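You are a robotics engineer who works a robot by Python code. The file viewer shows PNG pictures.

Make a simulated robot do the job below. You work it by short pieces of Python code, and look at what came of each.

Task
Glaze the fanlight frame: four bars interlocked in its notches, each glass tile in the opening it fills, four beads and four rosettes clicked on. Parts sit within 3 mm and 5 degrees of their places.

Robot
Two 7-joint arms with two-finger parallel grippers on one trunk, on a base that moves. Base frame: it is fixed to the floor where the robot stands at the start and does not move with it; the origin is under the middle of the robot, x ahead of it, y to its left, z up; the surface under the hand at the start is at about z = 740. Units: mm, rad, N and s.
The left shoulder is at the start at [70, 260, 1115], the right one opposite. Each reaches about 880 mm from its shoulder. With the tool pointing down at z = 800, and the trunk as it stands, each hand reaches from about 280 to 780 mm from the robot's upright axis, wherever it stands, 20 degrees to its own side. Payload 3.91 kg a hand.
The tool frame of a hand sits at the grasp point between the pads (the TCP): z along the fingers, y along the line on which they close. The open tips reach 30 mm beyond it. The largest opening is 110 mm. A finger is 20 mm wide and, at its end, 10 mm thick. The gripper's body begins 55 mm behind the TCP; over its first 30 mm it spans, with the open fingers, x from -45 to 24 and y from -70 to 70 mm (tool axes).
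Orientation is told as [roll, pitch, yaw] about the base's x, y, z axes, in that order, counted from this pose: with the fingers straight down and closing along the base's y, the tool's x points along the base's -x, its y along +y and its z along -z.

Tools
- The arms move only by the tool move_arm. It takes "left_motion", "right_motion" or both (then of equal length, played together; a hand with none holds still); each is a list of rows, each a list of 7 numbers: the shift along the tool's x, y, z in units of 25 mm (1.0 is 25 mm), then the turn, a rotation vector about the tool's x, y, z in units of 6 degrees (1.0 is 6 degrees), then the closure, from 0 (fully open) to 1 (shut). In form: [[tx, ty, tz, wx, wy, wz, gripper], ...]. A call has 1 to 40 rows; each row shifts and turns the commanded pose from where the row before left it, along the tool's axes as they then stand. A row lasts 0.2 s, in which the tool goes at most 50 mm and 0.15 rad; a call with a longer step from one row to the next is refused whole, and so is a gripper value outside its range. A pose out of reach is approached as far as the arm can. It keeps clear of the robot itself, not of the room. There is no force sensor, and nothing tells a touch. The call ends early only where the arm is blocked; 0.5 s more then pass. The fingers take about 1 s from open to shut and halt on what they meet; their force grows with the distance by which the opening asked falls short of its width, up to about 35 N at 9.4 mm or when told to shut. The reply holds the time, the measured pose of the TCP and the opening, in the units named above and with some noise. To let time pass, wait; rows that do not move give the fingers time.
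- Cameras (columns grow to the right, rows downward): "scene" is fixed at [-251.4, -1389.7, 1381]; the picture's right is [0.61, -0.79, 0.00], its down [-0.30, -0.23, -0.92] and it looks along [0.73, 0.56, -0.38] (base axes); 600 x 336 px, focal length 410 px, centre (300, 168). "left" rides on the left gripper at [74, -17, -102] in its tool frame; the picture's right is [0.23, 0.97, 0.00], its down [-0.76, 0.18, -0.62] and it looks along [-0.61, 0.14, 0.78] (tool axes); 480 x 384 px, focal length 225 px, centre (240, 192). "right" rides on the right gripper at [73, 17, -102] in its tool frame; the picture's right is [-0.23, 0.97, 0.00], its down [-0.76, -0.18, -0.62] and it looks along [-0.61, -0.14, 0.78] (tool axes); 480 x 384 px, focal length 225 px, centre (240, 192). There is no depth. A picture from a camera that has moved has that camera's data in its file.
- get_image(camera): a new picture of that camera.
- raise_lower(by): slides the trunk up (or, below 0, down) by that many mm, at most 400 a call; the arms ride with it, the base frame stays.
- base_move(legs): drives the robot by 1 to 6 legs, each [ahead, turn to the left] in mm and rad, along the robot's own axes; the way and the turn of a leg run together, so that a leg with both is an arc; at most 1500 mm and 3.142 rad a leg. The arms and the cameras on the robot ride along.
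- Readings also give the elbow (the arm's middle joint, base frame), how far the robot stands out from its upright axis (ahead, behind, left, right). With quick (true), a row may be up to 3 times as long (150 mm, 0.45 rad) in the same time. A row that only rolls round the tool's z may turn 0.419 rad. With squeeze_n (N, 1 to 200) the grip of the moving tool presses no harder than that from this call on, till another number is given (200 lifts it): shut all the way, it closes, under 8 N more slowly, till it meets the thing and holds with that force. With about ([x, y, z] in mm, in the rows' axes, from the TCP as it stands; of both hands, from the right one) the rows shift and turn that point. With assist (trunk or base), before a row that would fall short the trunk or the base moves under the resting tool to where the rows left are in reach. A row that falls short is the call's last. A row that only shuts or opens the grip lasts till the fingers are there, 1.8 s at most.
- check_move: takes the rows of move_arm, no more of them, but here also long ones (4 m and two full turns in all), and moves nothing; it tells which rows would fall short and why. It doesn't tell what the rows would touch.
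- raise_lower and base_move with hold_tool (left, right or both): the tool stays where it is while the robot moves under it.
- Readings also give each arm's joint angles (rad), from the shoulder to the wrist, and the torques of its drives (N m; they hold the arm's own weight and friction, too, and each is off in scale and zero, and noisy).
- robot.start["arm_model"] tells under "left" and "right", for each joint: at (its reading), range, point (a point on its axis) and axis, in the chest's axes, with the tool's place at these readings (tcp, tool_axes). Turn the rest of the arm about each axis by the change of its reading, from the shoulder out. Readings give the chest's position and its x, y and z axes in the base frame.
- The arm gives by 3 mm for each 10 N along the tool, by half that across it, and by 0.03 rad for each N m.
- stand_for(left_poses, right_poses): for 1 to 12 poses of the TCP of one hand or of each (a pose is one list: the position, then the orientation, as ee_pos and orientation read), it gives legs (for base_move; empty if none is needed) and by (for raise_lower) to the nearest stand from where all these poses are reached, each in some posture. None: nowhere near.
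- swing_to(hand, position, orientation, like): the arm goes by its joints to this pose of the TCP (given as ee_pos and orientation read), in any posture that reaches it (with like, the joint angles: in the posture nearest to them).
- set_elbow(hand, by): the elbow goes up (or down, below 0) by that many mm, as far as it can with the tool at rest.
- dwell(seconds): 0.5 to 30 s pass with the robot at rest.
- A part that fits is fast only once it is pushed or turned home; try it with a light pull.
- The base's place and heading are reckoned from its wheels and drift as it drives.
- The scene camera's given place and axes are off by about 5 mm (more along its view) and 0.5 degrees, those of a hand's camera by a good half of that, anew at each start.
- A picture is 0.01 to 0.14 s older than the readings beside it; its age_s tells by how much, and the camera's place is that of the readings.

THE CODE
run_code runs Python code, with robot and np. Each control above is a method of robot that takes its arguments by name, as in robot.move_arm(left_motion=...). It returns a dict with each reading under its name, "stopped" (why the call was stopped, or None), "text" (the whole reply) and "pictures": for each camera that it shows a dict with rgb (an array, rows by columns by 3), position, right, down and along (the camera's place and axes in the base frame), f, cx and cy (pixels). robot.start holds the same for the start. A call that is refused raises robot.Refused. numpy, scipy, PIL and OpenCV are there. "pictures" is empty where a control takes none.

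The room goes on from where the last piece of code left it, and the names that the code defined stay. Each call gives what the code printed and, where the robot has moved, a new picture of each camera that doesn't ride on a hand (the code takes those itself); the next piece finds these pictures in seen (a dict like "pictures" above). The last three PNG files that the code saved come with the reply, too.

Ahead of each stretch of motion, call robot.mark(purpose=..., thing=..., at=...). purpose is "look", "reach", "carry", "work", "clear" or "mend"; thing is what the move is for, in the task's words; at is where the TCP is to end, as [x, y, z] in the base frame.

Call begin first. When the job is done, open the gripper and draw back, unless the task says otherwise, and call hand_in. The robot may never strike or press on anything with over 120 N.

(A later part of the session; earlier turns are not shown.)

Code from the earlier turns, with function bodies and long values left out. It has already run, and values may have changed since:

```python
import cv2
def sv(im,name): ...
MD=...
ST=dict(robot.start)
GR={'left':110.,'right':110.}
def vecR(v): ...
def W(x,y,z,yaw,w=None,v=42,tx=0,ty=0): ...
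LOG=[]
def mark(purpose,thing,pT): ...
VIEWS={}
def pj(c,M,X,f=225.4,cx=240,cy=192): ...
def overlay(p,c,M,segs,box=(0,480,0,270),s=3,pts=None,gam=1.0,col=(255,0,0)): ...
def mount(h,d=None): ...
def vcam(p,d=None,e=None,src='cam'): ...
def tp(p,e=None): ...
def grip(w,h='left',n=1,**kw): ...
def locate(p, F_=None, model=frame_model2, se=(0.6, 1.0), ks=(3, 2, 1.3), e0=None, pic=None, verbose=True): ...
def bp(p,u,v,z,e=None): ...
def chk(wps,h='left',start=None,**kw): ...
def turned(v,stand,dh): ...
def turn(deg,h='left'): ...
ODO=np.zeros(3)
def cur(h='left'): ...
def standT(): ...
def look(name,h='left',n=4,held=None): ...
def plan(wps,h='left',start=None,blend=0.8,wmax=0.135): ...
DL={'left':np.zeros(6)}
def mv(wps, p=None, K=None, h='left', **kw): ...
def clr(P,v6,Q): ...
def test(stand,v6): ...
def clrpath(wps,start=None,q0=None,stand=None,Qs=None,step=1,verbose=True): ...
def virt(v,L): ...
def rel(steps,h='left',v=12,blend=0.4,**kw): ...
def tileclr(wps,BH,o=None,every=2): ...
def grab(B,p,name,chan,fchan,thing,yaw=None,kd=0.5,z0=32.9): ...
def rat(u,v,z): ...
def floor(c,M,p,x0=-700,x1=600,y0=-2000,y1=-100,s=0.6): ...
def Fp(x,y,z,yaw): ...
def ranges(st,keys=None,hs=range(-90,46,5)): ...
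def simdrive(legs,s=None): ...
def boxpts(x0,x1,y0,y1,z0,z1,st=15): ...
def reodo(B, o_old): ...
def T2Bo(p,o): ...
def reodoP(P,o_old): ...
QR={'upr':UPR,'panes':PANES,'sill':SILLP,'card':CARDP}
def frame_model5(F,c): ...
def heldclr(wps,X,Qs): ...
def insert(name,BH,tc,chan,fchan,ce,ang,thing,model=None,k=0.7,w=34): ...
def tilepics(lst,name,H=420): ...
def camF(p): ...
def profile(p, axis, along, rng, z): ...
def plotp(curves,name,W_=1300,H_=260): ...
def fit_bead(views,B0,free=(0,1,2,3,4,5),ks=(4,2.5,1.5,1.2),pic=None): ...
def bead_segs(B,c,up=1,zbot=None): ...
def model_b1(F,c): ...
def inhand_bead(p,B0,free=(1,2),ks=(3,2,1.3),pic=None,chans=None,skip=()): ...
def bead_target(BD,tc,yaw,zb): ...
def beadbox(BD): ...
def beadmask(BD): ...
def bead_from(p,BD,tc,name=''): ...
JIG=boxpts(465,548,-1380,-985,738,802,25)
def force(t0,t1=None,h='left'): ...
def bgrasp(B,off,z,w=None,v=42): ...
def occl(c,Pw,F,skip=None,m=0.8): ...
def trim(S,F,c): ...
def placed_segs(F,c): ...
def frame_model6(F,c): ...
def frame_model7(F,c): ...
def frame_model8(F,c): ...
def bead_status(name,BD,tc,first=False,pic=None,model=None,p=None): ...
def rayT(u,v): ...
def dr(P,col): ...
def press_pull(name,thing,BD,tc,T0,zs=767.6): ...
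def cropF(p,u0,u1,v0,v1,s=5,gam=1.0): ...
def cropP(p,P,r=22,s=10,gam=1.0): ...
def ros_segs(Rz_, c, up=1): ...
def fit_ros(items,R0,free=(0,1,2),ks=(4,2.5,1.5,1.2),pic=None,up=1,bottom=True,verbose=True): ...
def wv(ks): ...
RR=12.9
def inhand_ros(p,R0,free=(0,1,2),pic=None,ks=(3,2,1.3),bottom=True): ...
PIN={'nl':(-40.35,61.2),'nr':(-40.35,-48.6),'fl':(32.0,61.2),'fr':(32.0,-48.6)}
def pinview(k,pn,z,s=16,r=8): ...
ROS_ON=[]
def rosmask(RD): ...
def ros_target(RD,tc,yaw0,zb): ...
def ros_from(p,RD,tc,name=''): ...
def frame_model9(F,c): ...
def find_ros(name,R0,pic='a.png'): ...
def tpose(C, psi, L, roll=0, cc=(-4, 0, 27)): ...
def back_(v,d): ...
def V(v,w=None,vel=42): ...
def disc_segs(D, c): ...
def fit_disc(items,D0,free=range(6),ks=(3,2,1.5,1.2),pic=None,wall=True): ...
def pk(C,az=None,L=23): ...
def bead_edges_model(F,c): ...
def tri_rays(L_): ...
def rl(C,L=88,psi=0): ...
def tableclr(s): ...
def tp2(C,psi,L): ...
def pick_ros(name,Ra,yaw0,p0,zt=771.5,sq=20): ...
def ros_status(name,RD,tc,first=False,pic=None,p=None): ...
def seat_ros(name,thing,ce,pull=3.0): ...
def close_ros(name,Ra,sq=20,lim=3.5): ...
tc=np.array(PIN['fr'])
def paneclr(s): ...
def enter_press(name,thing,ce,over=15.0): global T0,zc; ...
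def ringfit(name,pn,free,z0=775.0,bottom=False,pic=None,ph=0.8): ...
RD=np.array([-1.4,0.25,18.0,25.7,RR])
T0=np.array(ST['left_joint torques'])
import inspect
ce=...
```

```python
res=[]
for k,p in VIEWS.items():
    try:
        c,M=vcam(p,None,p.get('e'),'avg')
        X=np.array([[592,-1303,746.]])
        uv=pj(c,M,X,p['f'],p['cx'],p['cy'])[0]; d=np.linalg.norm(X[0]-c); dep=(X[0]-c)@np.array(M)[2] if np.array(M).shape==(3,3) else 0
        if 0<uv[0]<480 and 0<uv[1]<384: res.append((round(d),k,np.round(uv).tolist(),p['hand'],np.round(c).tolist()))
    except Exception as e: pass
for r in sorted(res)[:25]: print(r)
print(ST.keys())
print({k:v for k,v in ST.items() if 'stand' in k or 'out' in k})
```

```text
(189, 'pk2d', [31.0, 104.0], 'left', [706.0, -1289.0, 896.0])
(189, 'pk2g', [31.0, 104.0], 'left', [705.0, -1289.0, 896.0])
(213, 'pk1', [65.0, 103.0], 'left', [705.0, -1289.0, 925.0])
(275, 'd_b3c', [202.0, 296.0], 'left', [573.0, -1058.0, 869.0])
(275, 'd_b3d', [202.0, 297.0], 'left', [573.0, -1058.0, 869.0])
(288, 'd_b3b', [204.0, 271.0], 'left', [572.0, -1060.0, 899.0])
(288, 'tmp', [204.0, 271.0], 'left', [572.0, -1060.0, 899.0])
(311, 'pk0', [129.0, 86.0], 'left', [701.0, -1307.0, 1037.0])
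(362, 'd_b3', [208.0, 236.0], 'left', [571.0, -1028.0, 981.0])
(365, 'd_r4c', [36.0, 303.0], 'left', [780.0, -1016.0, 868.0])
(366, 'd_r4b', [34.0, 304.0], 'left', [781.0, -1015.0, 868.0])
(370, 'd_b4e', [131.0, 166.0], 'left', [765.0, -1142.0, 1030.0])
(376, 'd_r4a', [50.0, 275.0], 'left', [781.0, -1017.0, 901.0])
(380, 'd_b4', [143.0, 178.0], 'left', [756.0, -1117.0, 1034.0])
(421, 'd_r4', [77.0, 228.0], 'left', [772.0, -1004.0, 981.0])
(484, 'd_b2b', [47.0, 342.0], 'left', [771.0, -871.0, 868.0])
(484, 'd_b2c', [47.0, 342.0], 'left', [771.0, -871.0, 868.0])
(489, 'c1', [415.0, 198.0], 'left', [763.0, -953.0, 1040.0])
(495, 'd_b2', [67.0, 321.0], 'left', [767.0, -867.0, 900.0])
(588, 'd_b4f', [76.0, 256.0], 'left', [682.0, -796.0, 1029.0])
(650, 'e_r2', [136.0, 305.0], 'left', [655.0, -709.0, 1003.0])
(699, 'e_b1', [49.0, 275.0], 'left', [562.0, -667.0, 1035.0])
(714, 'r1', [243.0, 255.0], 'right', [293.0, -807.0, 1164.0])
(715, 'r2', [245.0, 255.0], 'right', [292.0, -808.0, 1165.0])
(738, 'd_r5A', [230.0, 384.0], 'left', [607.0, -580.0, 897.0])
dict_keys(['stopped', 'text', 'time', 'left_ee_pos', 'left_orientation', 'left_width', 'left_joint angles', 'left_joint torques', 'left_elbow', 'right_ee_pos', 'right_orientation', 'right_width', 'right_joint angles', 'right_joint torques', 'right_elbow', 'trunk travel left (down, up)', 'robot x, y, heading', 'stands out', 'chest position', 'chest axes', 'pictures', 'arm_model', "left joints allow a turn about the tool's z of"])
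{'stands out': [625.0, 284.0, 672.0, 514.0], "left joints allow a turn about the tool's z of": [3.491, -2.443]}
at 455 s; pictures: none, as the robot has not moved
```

```python
for k,nm in (('d_b3','a.png'),('pk0','b.png'),('d_r4','c.png')):
    p=VIEWS[k]; c,M=vcam(p,None,p.get('e'),'avg')
    segs=[(np.array([592-15,-1303,738.]),np.array([592+15,-1303,738.])),(np.array([592,-1303-15,738.]),np.array([592,-1303+15,738.]))]
    sv(overlay(p,c,M,segs,box=(0,480,0,384),s=2),nm)
```

```text
at 455 s; pictures: a.png, b.png, c.png
```

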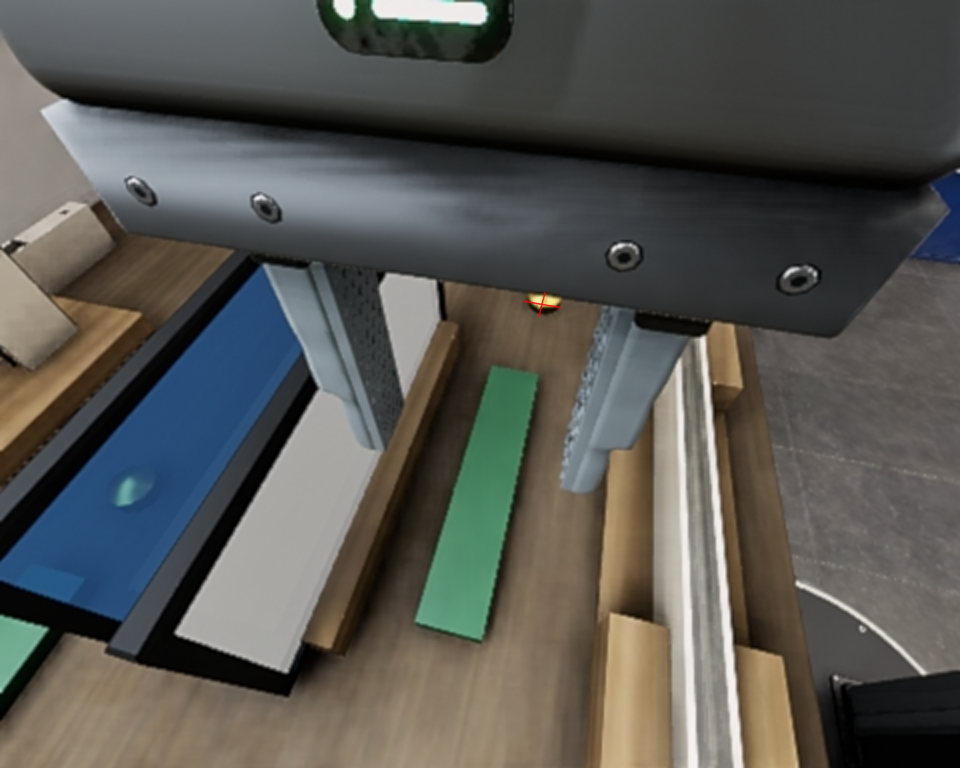

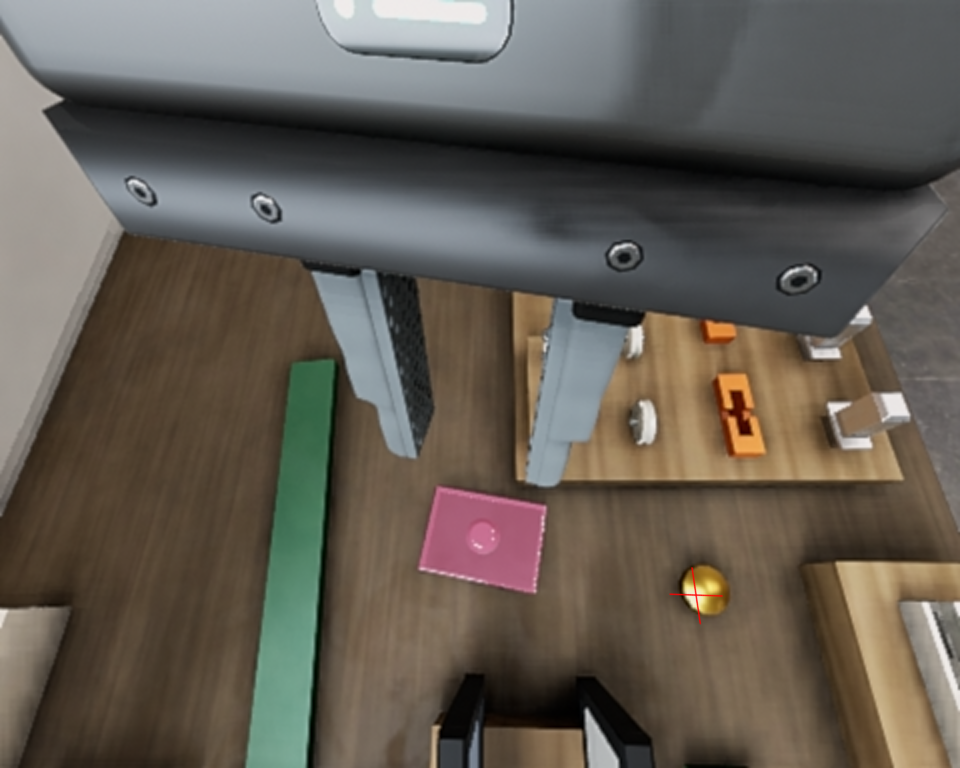

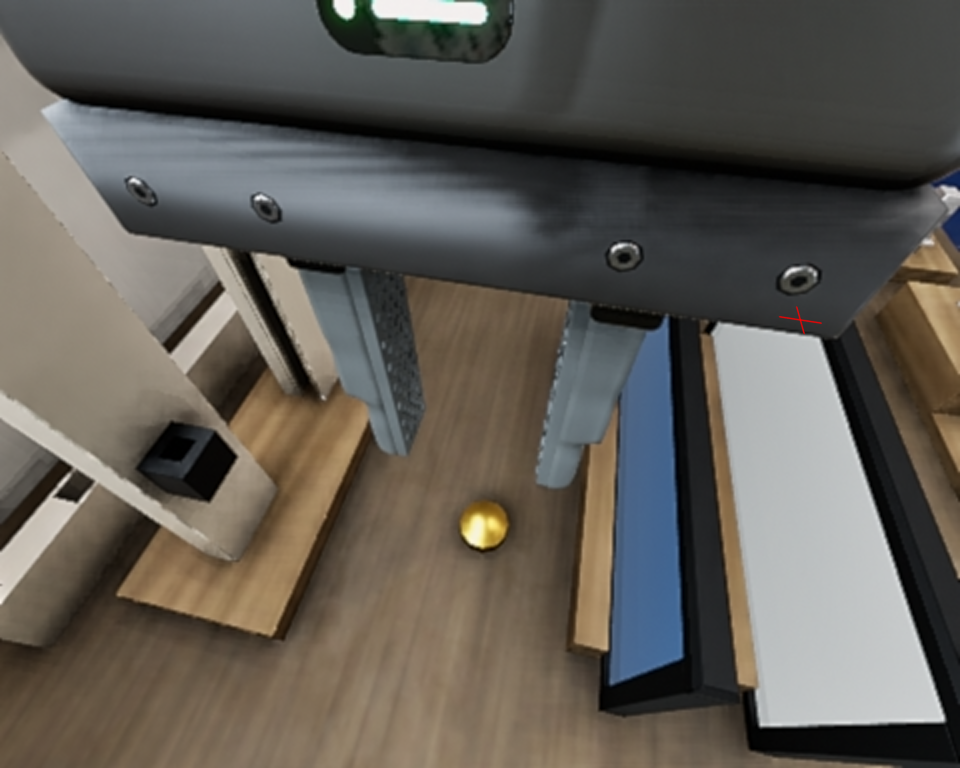

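```python
st=standT(); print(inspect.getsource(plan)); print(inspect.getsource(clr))
QQ=dict(QR); QQ['jig']=JIG
R4=np.array([589.5,-1303.])
for dh in (-20,-22,-25,-28):
    hd=np.rad2deg(st[2])+dh
    for z in (772,860):
        ok,q,P=test((st[0],st[1],hd,st[3]),[R4[0],R4[1],z,-92,0,0]); print(dh,z,ok,np.round(q,2).tolist(),np.round(P[3]).tolist())
for k in ('pk0','pk1','pk2d'):
    print(k,np.round(tp(VIEWS[k]),1), VIEWS[k].get('odo'), VIEWS[k].get('e'))
    try: print(find_ros(k,R4,pic=None))
    except Exception as e: print('x',e)
print(ODO)
for i,(h,S_,c_,q_) in enumerate(LOG):
    if S_[1]<-1200: print(i,np.round(S_,1).tolist(),np.round(q_,2).tolist())
```

```text
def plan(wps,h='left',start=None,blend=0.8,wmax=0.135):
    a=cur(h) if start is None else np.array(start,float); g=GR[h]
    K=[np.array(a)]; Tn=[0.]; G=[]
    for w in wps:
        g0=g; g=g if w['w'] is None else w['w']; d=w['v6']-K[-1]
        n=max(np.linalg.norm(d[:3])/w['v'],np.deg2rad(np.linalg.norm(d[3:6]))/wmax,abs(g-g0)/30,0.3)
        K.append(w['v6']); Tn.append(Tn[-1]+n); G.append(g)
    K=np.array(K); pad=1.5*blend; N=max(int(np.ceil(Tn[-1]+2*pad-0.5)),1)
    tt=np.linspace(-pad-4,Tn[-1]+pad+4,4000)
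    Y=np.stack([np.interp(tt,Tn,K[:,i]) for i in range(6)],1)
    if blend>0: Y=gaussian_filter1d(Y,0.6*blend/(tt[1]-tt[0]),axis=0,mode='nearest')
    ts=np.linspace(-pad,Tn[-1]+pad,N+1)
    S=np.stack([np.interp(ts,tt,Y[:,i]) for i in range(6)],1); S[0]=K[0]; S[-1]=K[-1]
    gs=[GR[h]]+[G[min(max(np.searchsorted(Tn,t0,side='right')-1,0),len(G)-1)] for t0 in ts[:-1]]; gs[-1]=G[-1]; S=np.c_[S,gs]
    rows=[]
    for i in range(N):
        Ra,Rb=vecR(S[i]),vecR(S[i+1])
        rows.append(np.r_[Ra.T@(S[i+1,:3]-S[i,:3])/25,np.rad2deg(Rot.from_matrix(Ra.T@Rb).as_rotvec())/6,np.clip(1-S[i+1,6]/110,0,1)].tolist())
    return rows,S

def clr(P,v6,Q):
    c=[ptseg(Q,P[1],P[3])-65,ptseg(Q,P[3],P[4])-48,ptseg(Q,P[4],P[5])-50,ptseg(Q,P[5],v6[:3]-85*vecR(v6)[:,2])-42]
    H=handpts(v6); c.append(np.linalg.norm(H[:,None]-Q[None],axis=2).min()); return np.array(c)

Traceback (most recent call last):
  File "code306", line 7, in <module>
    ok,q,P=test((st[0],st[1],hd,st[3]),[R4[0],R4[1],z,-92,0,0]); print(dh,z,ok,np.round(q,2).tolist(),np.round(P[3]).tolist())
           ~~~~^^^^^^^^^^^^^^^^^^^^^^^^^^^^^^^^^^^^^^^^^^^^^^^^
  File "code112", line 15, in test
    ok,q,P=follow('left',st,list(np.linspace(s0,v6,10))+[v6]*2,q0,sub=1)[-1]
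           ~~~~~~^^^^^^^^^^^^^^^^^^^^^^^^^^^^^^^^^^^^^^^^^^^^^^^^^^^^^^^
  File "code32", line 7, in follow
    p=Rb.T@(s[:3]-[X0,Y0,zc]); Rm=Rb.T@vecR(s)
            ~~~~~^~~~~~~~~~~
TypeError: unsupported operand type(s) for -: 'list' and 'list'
at 455 s; pictures: none, as the robot has not moved
```

```python
for dh in (-20,-22,-25,-28):
    hd=np.rad2deg(st[2])+dh
    for z in (772,860):
        ok,q,P=test((st[0],st[1],hd,st[3]),np.array([R4[0],R4[1],z,-92,0,0.])); print(dh,z,ok,np.round(q,2).tolist(),np.round(P[3]).tolist())
for k in ('pk0','pk1','pk2d'):
    print(k,np.round(tp(VIEWS[k]),1), VIEWS[k].get('odo'), VIEWS[k].get('e'))
    try: print(find_ros(k,R4,pic=None))
    except Exception as e: print('x',e)
print(ODO)
for i,(h,S_,c_,q_) in enumerate(LOG):
    if S_[1]<-1200: print(i,np.round(S_,1).tolist(),np.round(q_,2).tolist())
```

```text
-20 772 True [1.53, -0.15, -2.03, 1.49, -1.12, -0.0, 2.0] [655.0, -1102.0, 1141.0]
-20 860 True [1.77, -0.14, -2.02, 1.64, -1.08, 0.16, 2.13] [654.0, -1099.0, 1229.0]
-22 772 True [1.54, -0.11, -2.03, 1.54, -1.11, -0.02, 2.03] [664.0, -1107.0, 1143.0]
-22 860 True [1.77, -0.1, -2.02, 1.68, -1.08, 0.15, 2.16] [662.0, -1103.0, 1230.0]
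-25 772 True [1.54, -0.05, -2.04, 1.6, -1.1, -0.04, 2.08] [677.0, -1113.0, 1145.0]
-25 860 True [1.78, -0.04, -2.03, 1.74, -1.08, 0.12, 2.21] [674.0, -1109.0, 1232.0]
-28 772 True [1.55, 0.01, -2.05, 1.66, -1.1, -0.06, 2.13] [689.0, -1121.0, 1147.0]
-28 860 True [1.78, 0.02, -2.04, 1.8, -1.07, 0.1, 2.25] [686.0, -1116.0, 1234.0]
pk0 [  709.8 -1355.2   924.8  -101.3    14.7    -3. ] [-0.04 28.62 -6.44] None
blob [  587.95 -1306.48   746.2 ] 381
rosette [  588.95 -1306.      11.67   746.2     12.9 ] n 65 rms 0.18
[  588.95 -1306.      11.67   746.2     12.9 ]
pk1 [  716.2 -1336.8   812.6   -99.2    14.8    -2.4] [-0.04 28.62 -6.44] None
blob [  588.25 -1305.97   746.2 ] 990
rosette [  588.49 -1306.06    12.3    746.2     12.9 ] n 106 rms 0.27
[  588.49 -1306.06    12.3    746.2     12.9 ]
pk2d [  717.1 -1337.3   783.8   -99.1    14.8    -2.4] [-0.04 28.62 -6.44] None
blob [  588.28 -1305.34   746.2 ] 1583
rosette [  588.03 -1306.06    12.47   746.2     12.9 ] n 114 rms 0.34
[  588.03 -1306.06    12.47   746.2     12.9 ]
[-0.04 36.11 -3.36]
92 [915.5, -1243.1, 813.0, -12.0, 0.0, 0.0, 34.0] [1.58, 0.54, -2.08, 0.95, -1.14, 0.29, 2.61]
93 [916.6, -1242.8, 782.2, -12.1, 0.0, 0.0, 34.0] [1.51, 0.51, -2.08, 0.87, -1.1, 0.3, 2.58]
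100 [716.2, -1336.9, 813.0, -99.0, 14.8, -2.4, 34.0] [1.63, -0.15, -2.29, 1.0, -1.24, 0.44, 1.57]
101 [715.9, -1337.4, 782.6, -99.3, 14.8, -2.4, 34.0] [1.56, -0.18, -2.33, 0.91, -1.22, 0.43, 1.54]
102 [691.6, -1317.7, 928.0, -77.2, 14.6, 3.3, 0.0] [1.9, -0.05, -2.24, 1.3, -1.25, 0.63, 2.05]
125 [837.1, -1316.8, 857.0, -84.1, 0.0, 0.0, 48.0] [1.66, 0.18, -2.09, 0.91, -1.21, 0.38, 1.51]
126 [835.7, -1316.9, 772.5, -84.1, 0.0, 0.0, 48.0] [1.5, 0.13, -2.16, 0.79, -1.08, 0.35, 1.5]
127 [834.3, -1316.4, 770.4, -84.2, 0.0, 0.0, 48.0] [1.49, 0.11, -2.17, 0.76, -1.07, 0.37, 1.49]
128 [762.0, -1215.0, 932.0, -108.0, 0.0, 0.0, 0.0] [1.89, 0.52, -2.02, 1.74, -1.24, 0.22, 1.5]
at 455 s; pictures: none, as the robot has not moved
```

```python
R4=np.array([588.3,-1306.,12.3,746.2,RR])
hov=np.array([588,-1300,905,-92.7,0,0.])
pre,_=turned(hov,st,20); print(pre)
a=cur(); GRs=GR['left']; GR['left']=33
wps=[W(a[0],a[1],818,a[3],w=33,v=18),W(610,-690,862,a[3]+3,w=40),W(620,-900,905,-86,w=40),V(pre,w=40)]
print(chk(wps)); o=clrpath(wps,Qs=QQ); GR['left']=GRs
```

```text
[  631.31 -1149.08   905.     -72.7      0.       0.  ]
(16, 'every row is in reach')
bad [] maxq2 1.18 margin [1.04, 0.28, 0.44, 0.31, 0.19, 1.76, 0.84] wall 896
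   {'upr': [356, 289, 234, 213, 188], 'panes': [358, 270, 191, 95, 105], 'sill': [416, 353, 343, 337, 313], 'card': [357, 267, 233, 188, 164], 'jig': [360, 326, 253, 161, 159]} end q [1.88, -0.12, -2.0, 1.7, -1.07, 0.25, 2.16] P [[616, -932, 1271], [613, -1144, 1170], [631, -1149, 1095]]
at 455 s; pictures: scene
```

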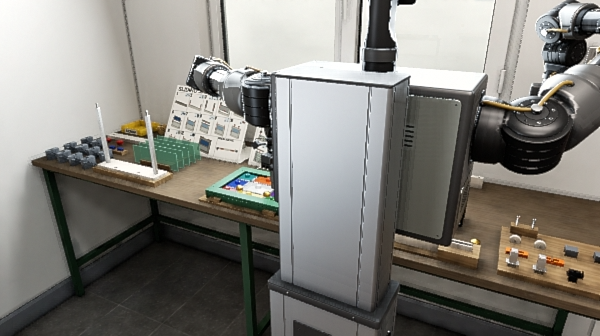

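```python
mark('clear','rosette 3: let go',np.array([a[0],a[1],818]))
grip(33); DL['left']=np.zeros(6); ROS_ON.append('fr'); print(ROS_ON)
p=look('d_r5E'); locate(p,se=(1.5,1.5,0.9,2,2,3),ks=(2.5,1.5,1.2),model=frame_model9,verbose=False); print(tp(p,p['e'])); ringfit('d_r5E','fr',(2,3)); ringfit('d_r5E','nr',(2,3))
mark('reach','rosette 4',np.array([R4[0],R4[1],772]))
a=cur(); wps[0]=W(a[0],a[1],819,a[3],w=33,v=18)
r=mv(wps)
if r is not None and not r.get('stopped'):
    turn(-20)
    p=look('f_r4'); print(tp(p)); Ra=find_ros('f_r4',R4,pic='b.png')
    c,M=vcam(p,None,None,'avg'); sv(overlay(p,c,M,[],box=(0,480,0,384),s=2),'a.png')
```

```text
left t 455.9 T [ 607.87 -653.22  800.4  -102.71    0.24    0.01] w 32.7 q [1.644, 1.147, -2.084, 1.929, -1.145, -0.126, 0.562] elb [ 450. -512. 1170.] chest 1169.0
['nl', 'nr', 'fr']
[ 608.27 -653.74  801.31 -102.64    0.3     0.02]
d_r5E fr dxy [0. 0.] ring z 775.83 phi 0.4 rms 0.59
d_r5E nr dxy [0. 0.] ring z 775.68 phi 0.6 rms 0.51
rows 16 err [-2.89, -0.62, -1.0, -0.28, 0.22, 0.07]
left t 459.6 T [  628.42 -1149.7    904.     -72.98     0.22     0.07] w 39.8 q [1.812, -0.115, -1.895, 1.663, -1.203, 0.209, 2.114] elb [ 618. -925. 1246.] chest 1165.4
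turned -20.63 stand [  182.7 -1092.5] -22.73
left t 461.5 T [  581.14 -1304.79   903.7    -93.49     0.35     0.04] w 39.8 q [1.812, -0.113, -1.895, 1.665, -1.203, 0.208, 2.112] elb [  653. -1091.  1246.] chest 1166.3
[  581.6  -1303.95   903.76   -93.46     0.3      0.  ]
blob [  587.62 -1304.58   746.2 ] 389
rosette [  588.38 -1304.34    11.3    746.2     12.9 ] n 48 rms 0.15
at 462 s; pictures: scene, b.png, a.png
```

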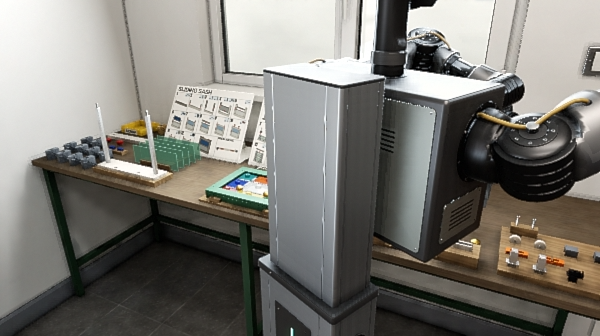

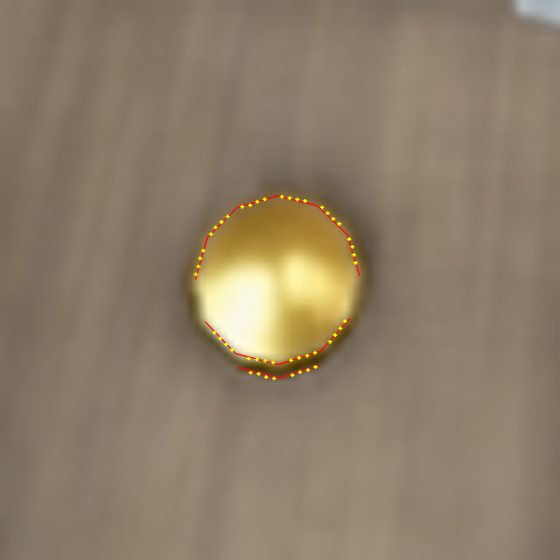

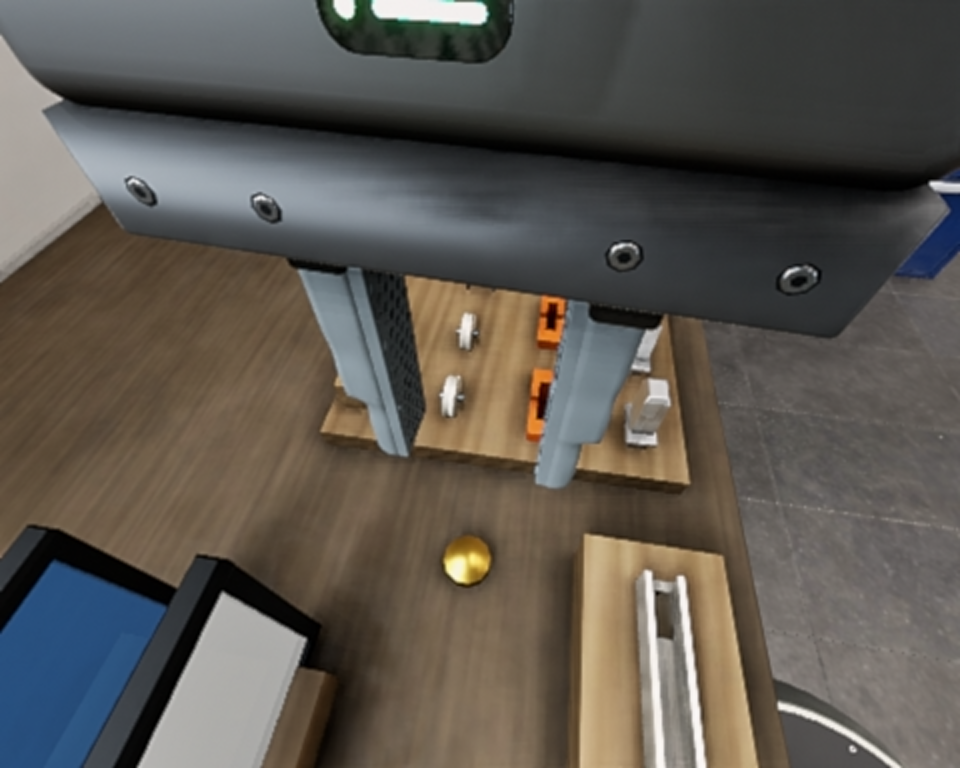

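```python
print('pane corner',bp(p,480-225/2,384-562/2,858),'jig corner',bp(p,480-585/2,384-535/2,770))
yaw=Ra[2]+15-120
wps=[W(Ra[0],Ra[1],860,yaw,v=35),W(Ra[0],Ra[1],800,yaw,v=28)]
o=clrpath(wps,Qs=QQ)
r=mv(wps,p=p,extra=1)
p=look('f_r4a'); print(tp(p)); Ra=find_ros('f_r4a',Ra,pic='b.png')
c,M=vcam(p,None,None,'avg'); sv(overlay(p,c,M,[],box=(0,480,0,384),s=2),'a.png')
```

```text
pane corner [  652.68 -1258.07   858.  ] jig corner [  529.01 -1319.92   770.  ]
bad [] maxq2 -0.15 margin [1.08, 0.24, 0.54, 0.84, 0.36, 1.74, 0.84] wall 1482
   {'upr': [240, 255, 269, 276, 258], 'panes': [249, 179, 106, 41, 23], 'sill': [333, 350, 372, 380, 366], 'card': [367, 384, 512, 493, 437], 'jig': [300, 220, 142, 50, 55]} end q [1.61, -0.16, -2.03, 1.53, -1.11, 0.06, 2.02] P [[655, -1103, 1169], [584, -1302, 1067], [588, -1304, 990]]
rows 7 err [-3.17, -0.17, -1.9, -0.24, 0.34, -0.02]
left t 463.3 T [  585.21 -1304.52   798.1    -93.95     0.34    -0.02] w 39.8 q [1.623, -0.155, -2.037, 1.541, -1.103, 0.068, 2.026] elb [  651. -1105.  1169.] chest 1163.2
[  585.22 -1304.53   798.93   -93.93     0.34    -0.  ]
blob [  587.5  -1304.46   746.2 ] 764
rosette [  588.33 -1304.75    10.04   746.2     12.9 ] n 86 rms 0.21
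at 463 s; pictures: scene, b.png, a.png
```

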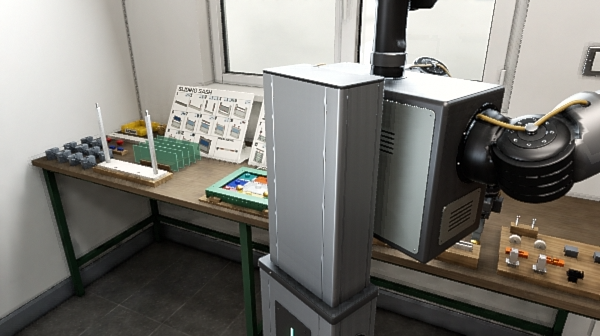

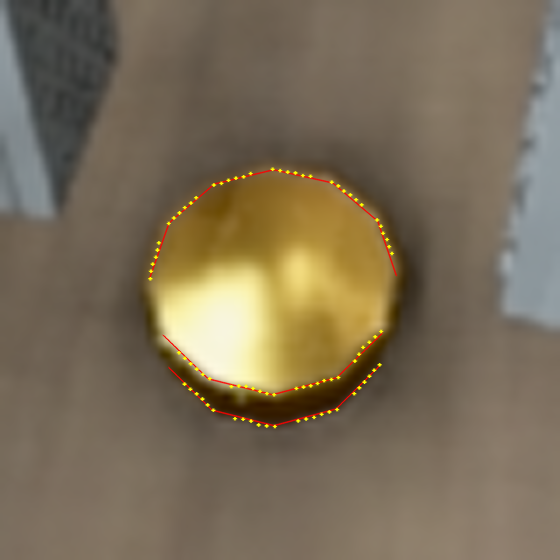

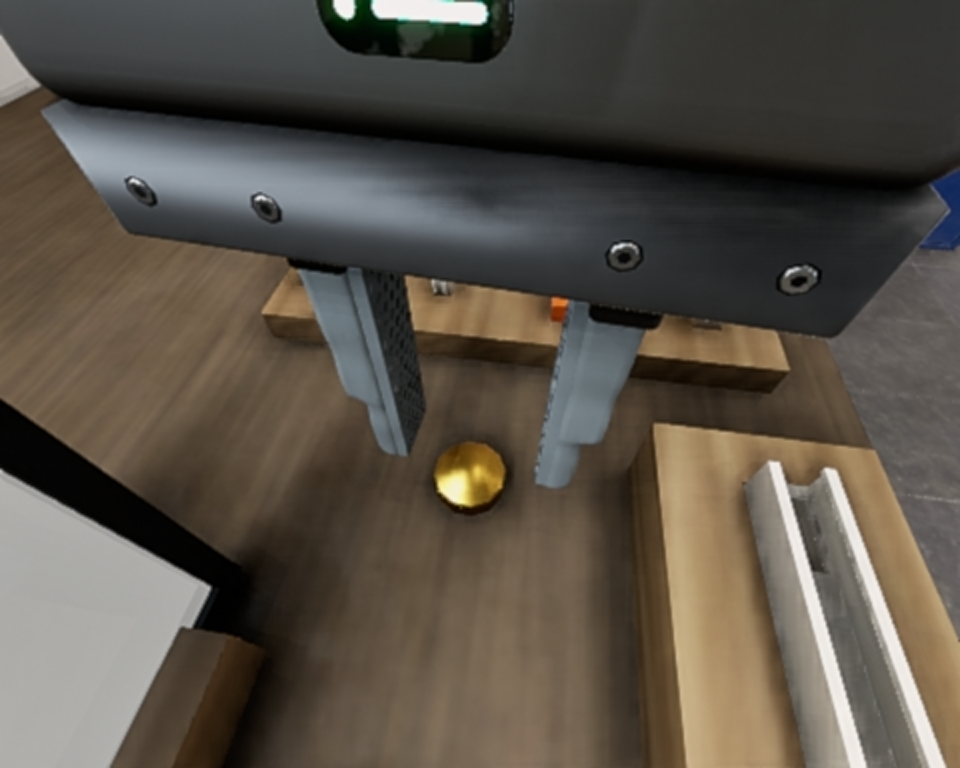

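```python
yaw=Ra[2]+15-120+0.4
r=mv([W(Ra[0],Ra[1],784,yaw,v=12),W(Ra[0],Ra[1],772.0,yaw,v=10)],p=p,extra=1)
name='f_r4'
p=look(name+'b'); v=tp(p); print(v)
Rb,_=fit_ros(wv([name+'b']),Ra,free=(0,1,2),ks=(4,2.5,1.5,1.2),pic='a.png')
Rc,_=fit_ros(wv([name+'b']),Rb,free=(0,1,2,3),ks=(1.5,1.2))
d=(Rc[:2]-v[:2])@vecR(v)[:2,:2]; dep=0.5*(2*v[2]-Rb[3]-Rc[3]); print('in tool',d,v[2]-Rb[3],v[2]-Rc[3],dep)
# the same measure for the earlier picks
for k in ('d_r2mb','d_r4b'):
    print(k,np.round(tp(VIEWS[k]),1))
```

```text
rows 6 err [-1.63, -0.01, -2.9, 0.1, -0.13, -0.16]
left t 464.5 T [  586.7  -1304.76   769.1    -94.46    -0.13    -0.16] w 39.8 q [1.567, -0.161, -2.068, 1.501, -1.075, 0.026, 1.988] elb [  650. -1105.  1149.] chest 1163.2
[  586.24 -1304.68   770.35   -94.47    -0.13    -0.13]
rosette [  587.86 -1305.06    12.49   746.2     12.9 ] n 92 rms 0.28
rosette [  587.84 -1304.88    12.46   746.52    12.9 ] n 92 rms 0.28
in tool [-0.08  1.61] 24.14846066888856 23.826810982514644 23.987635825701602
d_r2mb [ 474.1 -368.1  770.8 -181.3   -0.2    0. ]
d_r4b [  793.6 -1089.3   771.    -94.7     0.     -0.1]
at 465 s; pictures: scene, a.png
```

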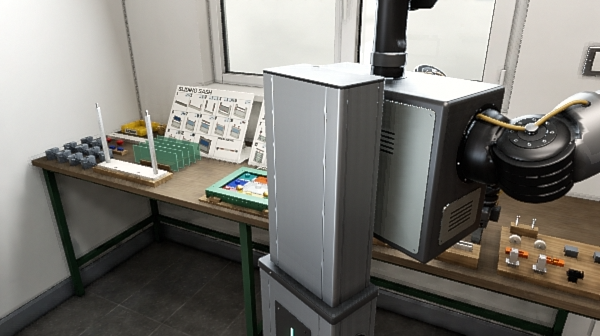

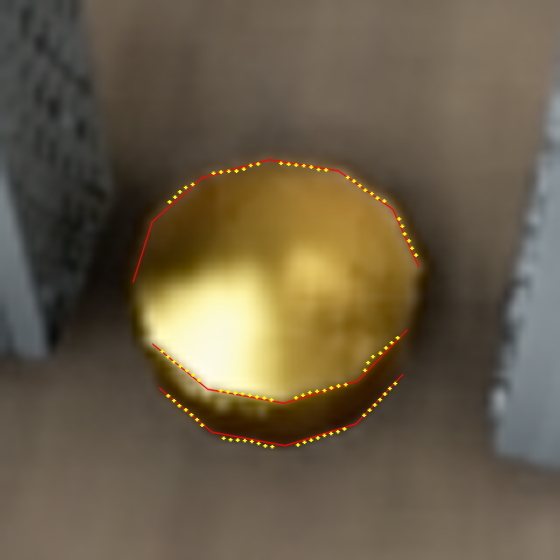

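```python
rel([(0.9,0,1.5,0.8)],v=4,extra=1)
p=look(name+'b2'); v=tp(p); print(v)
Rb,_=fit_ros(wv([name+'b2']),Rb,free=(0,1,2),ks=(4,2.5,1.5,1.2),pic='a.png')
Rc,_=fit_ros(wv([name+'b2']),Rb,free=(0,1,2,3),ks=(1.5,1.2))
d=(Rc[:2]-v[:2])@vecR(v)[:2,:2]; dep=0.5*(2*v[2]-Rb[3]-Rc[3]); print('in tool',d,v[2]-Rb[3],v[2]-Rc[3],dep)
if np.abs(d).max()<3 and 24.6<dep<26.0:
    grip(0,squeeze_n=20); p=look(name+'c')
    RD=inhand_ros(p,[d[0],0.2,15,dep,RR],pic='b.png'); R2_=inhand_ros(p,RD,free=(0,1,2,3),ks=(1.5,1.2))
```

```text
rows 3 err [-0.12, 1.55, 0.2, -0.34, -0.18, -0.16]
left t 465.2 T [  587.47 -1303.2    770.8    -94.      -0.18    -0.16] w 39.8 q [1.569, -0.159, -2.066, 1.501, -1.077, 0.026, 1.995] elb [  650. -1105.  1149.] chest 1163.2
[  587.1  -1303.55   771.52   -93.98    -0.16    -0.16]
rosette [  587.88 -1304.49    12.42   746.2     12.9 ] n 92 rms 0.27
rosette [  587.8  -1303.96    11.88   747.13    12.9 ] n 94 rms 0.24
in tool [-0.36  0.72] 25.323453041032167 24.393691793032986 24.858572417032576
left t 466.6 T [  587.37 -1304.51   772.3    -94.      -0.19    -0.27] w 25.4 q [1.567, -0.161, -2.065, 1.499, -1.079, 0.026, 1.995] elb [  650. -1110.  1147.] chest 1163.2
rosette [ 0.3   0.11 13.28 24.86 12.9 ] n 80 rms 0.27
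rosette [ 0.52  0.06 13.34 24.45 12.9 ] n 80 rms 0.25
at 467 s; pictures: scene, a.png, b.png
```

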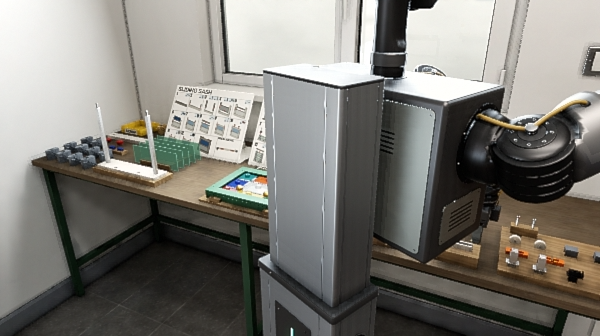

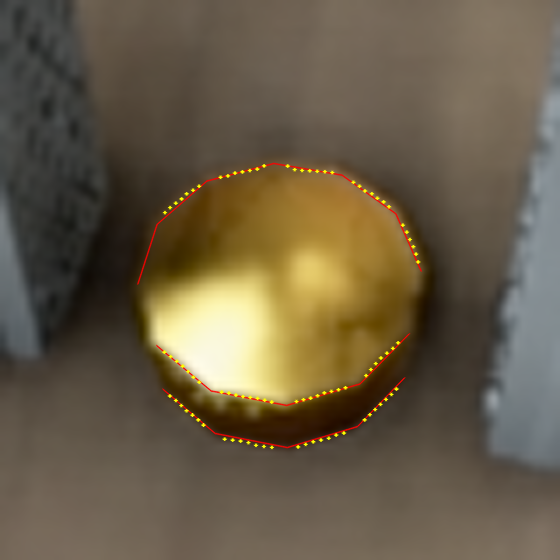

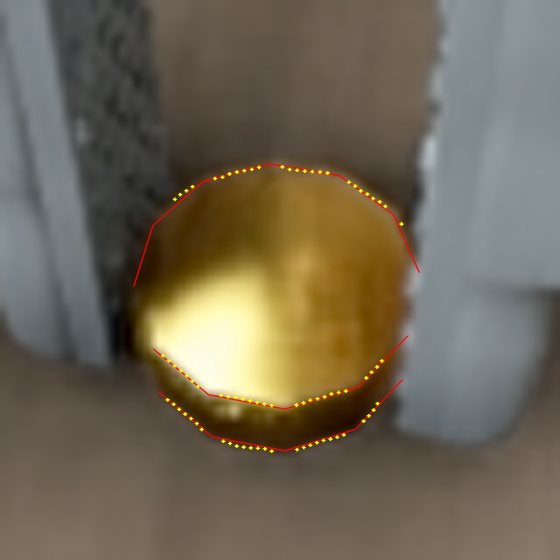

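```python
RD=np.array([0.35,0.1,13.3,24.8,RR]); tc=np.array(PIN['fl']); a=cur(); st=standT()
tgt=ros_target(RD,tc,-105,782); print(tgt)
wps=[W(a[0],a[1],800,a[3],v=16),W(580,-1290,850,a[3],v=28),W(572,-1270,893,a[3]-3,v=28)]
print(chk(wps)); o=clrpath(wps,Qs=QQ)
for hd in (0,3,6):
    for yw in (-75,-105,-135):
        t=ros_target(RD,tc,yw,770); ok,q,P=test((st[0],st[1]-9,hd,st[3]),np.r_[t,0,0]); print(hd,np.round(t,1),ok,np.round(q,2).tolist())
```

```text
[ 607.08 -546.03  814.8  -105.92]
(8, 'every row is in reach')
bad [] maxq2 -0.09 margin [1.09, 0.24, 0.54, 0.68, 0.35, 1.82, 0.83] wall 1460
   {'upr': [223, 240, 270, 277, 259], 'panes': [220, 153, 83, 36, 23], 'sill': [322, 339, 373, 381, 373], 'card': [356, 373, 504, 487, 430], 'jig': [280, 193, 115, 26, 28]} end q [1.88, -0.09, -1.99, 1.83, -1.06, 0.19, 2.17] P [[657, -1075, 1264], [561, -1260, 1159], [572, -1270, 1083]]
0 [ 607.3 -546.1  802.8  -75.9] True [1.48, 1.27, -1.8, 1.64, -1.26, -0.05, 0.61]
0 [ 607.1 -546.   802.8 -105.9] True [1.48, 1.27, -1.8, 1.64, -1.26, -0.05, 0.09]
0 [ 606.9 -545.9  802.8 -135.9] True [1.48, 1.27, -1.8, 1.64, -1.26, -0.05, -0.43]
3 [ 607.3 -546.1  802.8  -75.9] True [1.54, 1.18, -1.88, 1.6, -1.23, -0.02, 0.62]
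3 [ 607.1 -546.   802.8 -105.9] True [1.54, 1.18, -1.88, 1.6, -1.23, -0.02, 0.1]
3 [ 606.9 -545.9  802.8 -135.9] True [1.54, 1.18, -1.88, 1.6, -1.23, -0.02, -0.43]
6 [ 607.3 -546.1  802.8  -75.9] True [1.57, 1.08, -1.94, 1.56, -1.21, 0.0, 0.62]
6 [ 607.1 -546.   802.8 -105.9] True [1.57, 1.08, -1.94, 1.56, -1.21, 0.0, 0.1]
6 [ 606.9 -545.9  802.8 -135.9] True [1.57, 1.08, -1.94, 1.56, -1.21, 0.0, -0.42]
at 467 s; pictures: scene
```

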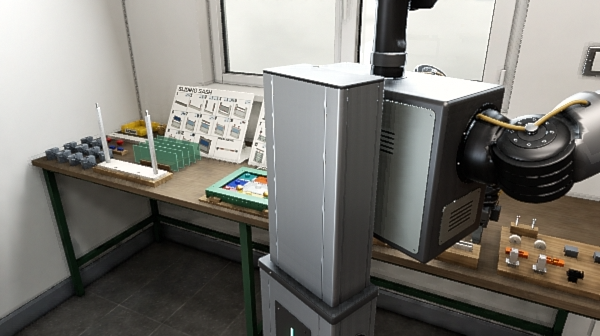

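```python
mark('carry','rosette 4 to the far-left pin',tgt)
r=mv(wps)
p=look('f_r4d'); R1=inhand_ros(p,RD,pic='b.png'); R2_=inhand_ros(p,R1,free=(0,1,2,3),ks=(1.5,1.2))
if r is not None and not r.get('stopped') and 24.5<ST['left_width']<26 and cur()[2]>885:
    turn(26)
    p=look('f_r4e'); R1=inhand_ros(p,RD,pic='b.png'); R2_=inhand_ros(p,R1,free=(0,1,2,3),ks=(1.5,1.2))
    c,M=vcam(p,None,None,'avg'); sv(overlay(p,c,M,[],box=(0,480,0,384),s=2),'a.png')
```

```text
rows 8 err [1.82, -0.08, -2.1, 0.31, 0.16, 0.38]
left t 468.6 T [  573.82 -1270.08   890.9    -96.7      0.16     0.38] w 25.4 q [1.794, -0.044, -1.895, 1.81, -1.194, 0.145, 2.122] elb [  667. -1071.  1239.] chest 1164.4
rosette [ 0.42  0.14 14.41 24.8  12.9 ] n 65 rms 0.42
rosette [-0.33  0.24 13.93 26.31 12.9 ] n 62 rms 0.32
turned 25.9 stand [  180.1 -1098.4] 3.17
left t 470.4 T [  610.43 -1082.68   891.3    -70.97     0.12     0.35] w 25.4 q [1.794, -0.044, -1.894, 1.81, -1.196, 0.147, 2.122] elb [ 602. -860. 1238.] chest 1164.3
rosette [ 0.37  0.31 13.52 24.8  12.9 ] n 64 rms 0.58
rosette [-1.16  0.69 14.21 27.59 12.9 ] n 69 rms 0.43
at 470 s; pictures: scene, b.png, a.png
```

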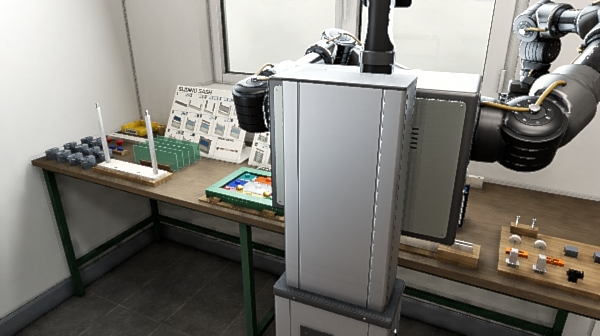

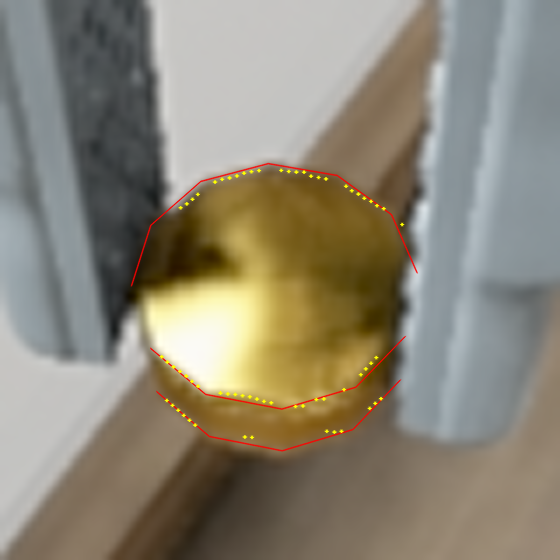

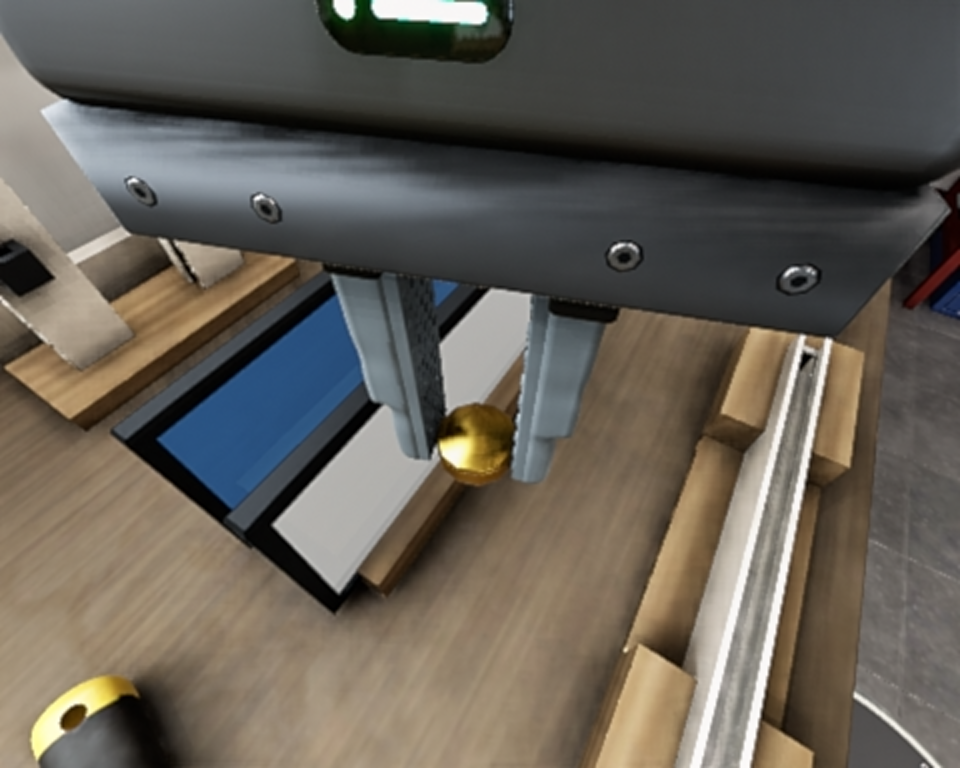

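```python
tgt=ros_target(RD,tc,-46,784); print(tgt)
wps=[W(608,-930,872,-64,v=32),W(607,-650,838,-50,v=32),W(tgt[0],tgt[1]-10,830,tgt[3],v=22),W(tgt[0],tgt[1],tgt[2],tgt[3],v=12)]
print(chk(wps)); o=clrpath(wps,Qs=QQ)
r=mv(wps,extra=1)
p,ce,ang=ros_status('f_r4f',RD,tc,first=True,pic='a.png')
R1=inhand_ros(p,RD,bottom=False,pic='b.png'); R2_=inhand_ros(p,R1,free=(0,1,2,3),ks=(1.5,1.2),bottom=False)
```

```text
[ 607.44 -546.05  816.8   -45.92]
(22, 'every row is in reach')
bad [] maxq2 1.17 margin [1.1, 0.33, 0.44, 0.4, 0.21, 1.82, 0.84] wall 874
   {'upr': [380, 290, 246, 233, 208], 'panes': [370, 250, 171, 79, 80], 'sill': [424, 365, 353, 357, 332], 'card': [362, 285, 244, 199, 165], 'jig': [367, 299, 222, 130, 127]} end q [1.59, 1.17, -1.92, 1.62, -1.25, -0.01, 1.16] P [[393, -489, 1158], [608, -546, 1084], [607, -546, 1007]]
rows 23 err [-0.4, 0.81, -0.9, 0.33, 0.17, 0.32]
left t 475.2 T [ 607.04 -545.24  815.9   -45.59    0.17    0.32] w 25.4 q [1.744, 1.133, -2.154, 1.637, -1.147, 0.044, 1.213] elb [ 399. -495. 1177.] chest 1166.0
locate e [-2.9  -0.28  0.27  1.48 -0.11  0.57] sd [0.06 0.07 0.06 0.75 0.87 0.4 ] n 336 med|r| 0.22
f_r4f off [-3.23  0.74] ang 0.34 z bottom 784.08 tilt [0.25 0.32] w 25.4
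rosette [ 0.44  0.75 11.86 24.8  12.9 ] n 49 rms 0.58
rosette [-1.92  0.84 11.59 28.66 12.9 ] n 55 rms 0.45
at 475 s; pictures: scene, a.png, b.png
```

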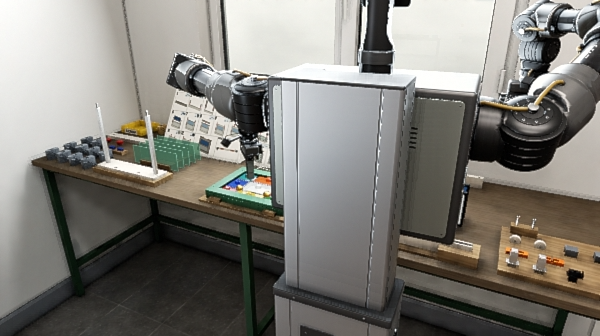

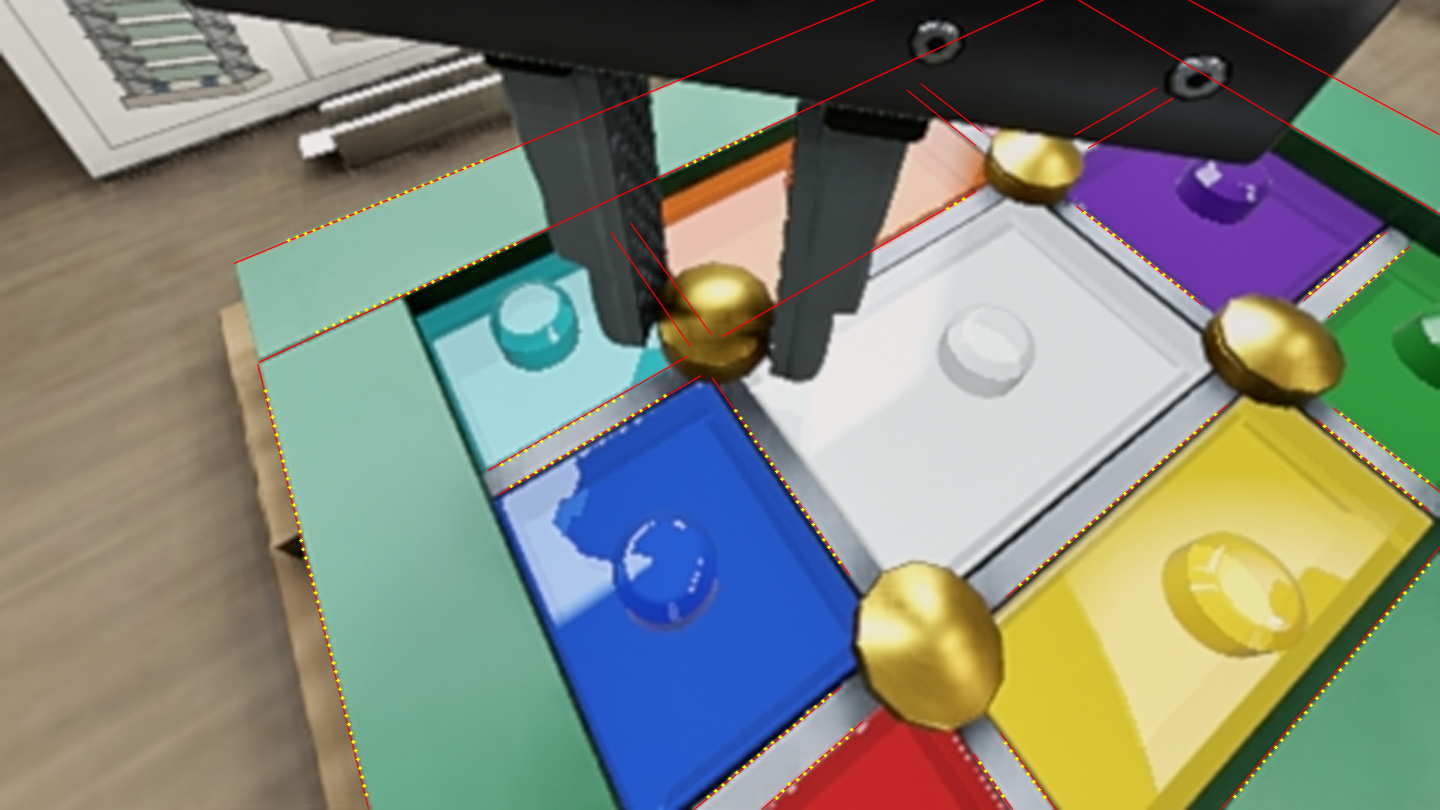

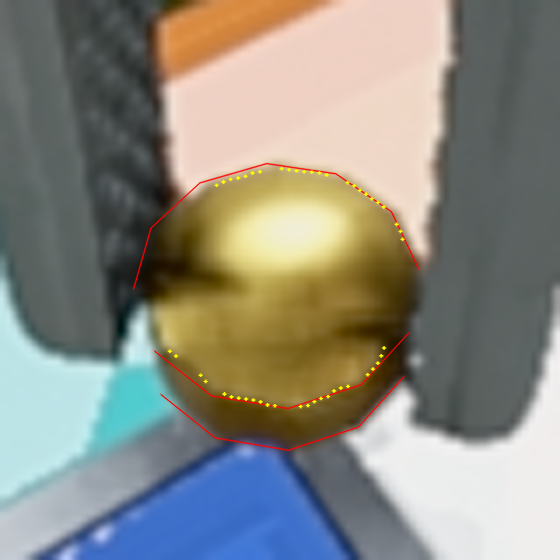

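```python
c,M=mount('left'); ims=[]
uv=pj(c,M,np.array([[0.3,0.1,24.8]]))[0]; u0=int(uv[0]-30); v0=int(uv[1]-30)
for k in ('f_r4c','f_r4d','f_r4e','f_r4f','d_r4c','d_r4d','d_r2mc','d_r2n'):
    q=VIEWS[k]; im=overlay(q,c,M,[],box=(u0,u0+60,v0,v0+60),s=7,gam=0.6)
    for yy in range(0,420,35): im[yy,::6]=(255,0,0)
    cv2.putText(im,k,(5,20),0,0.7,(255,255,255),2); ims.append(im)
sv(np.vstack([np.hstack(ims[:4]),np.hstack(ims[4:])]),'a.png')
```

```text
at 475 s; pictures: a.png
```

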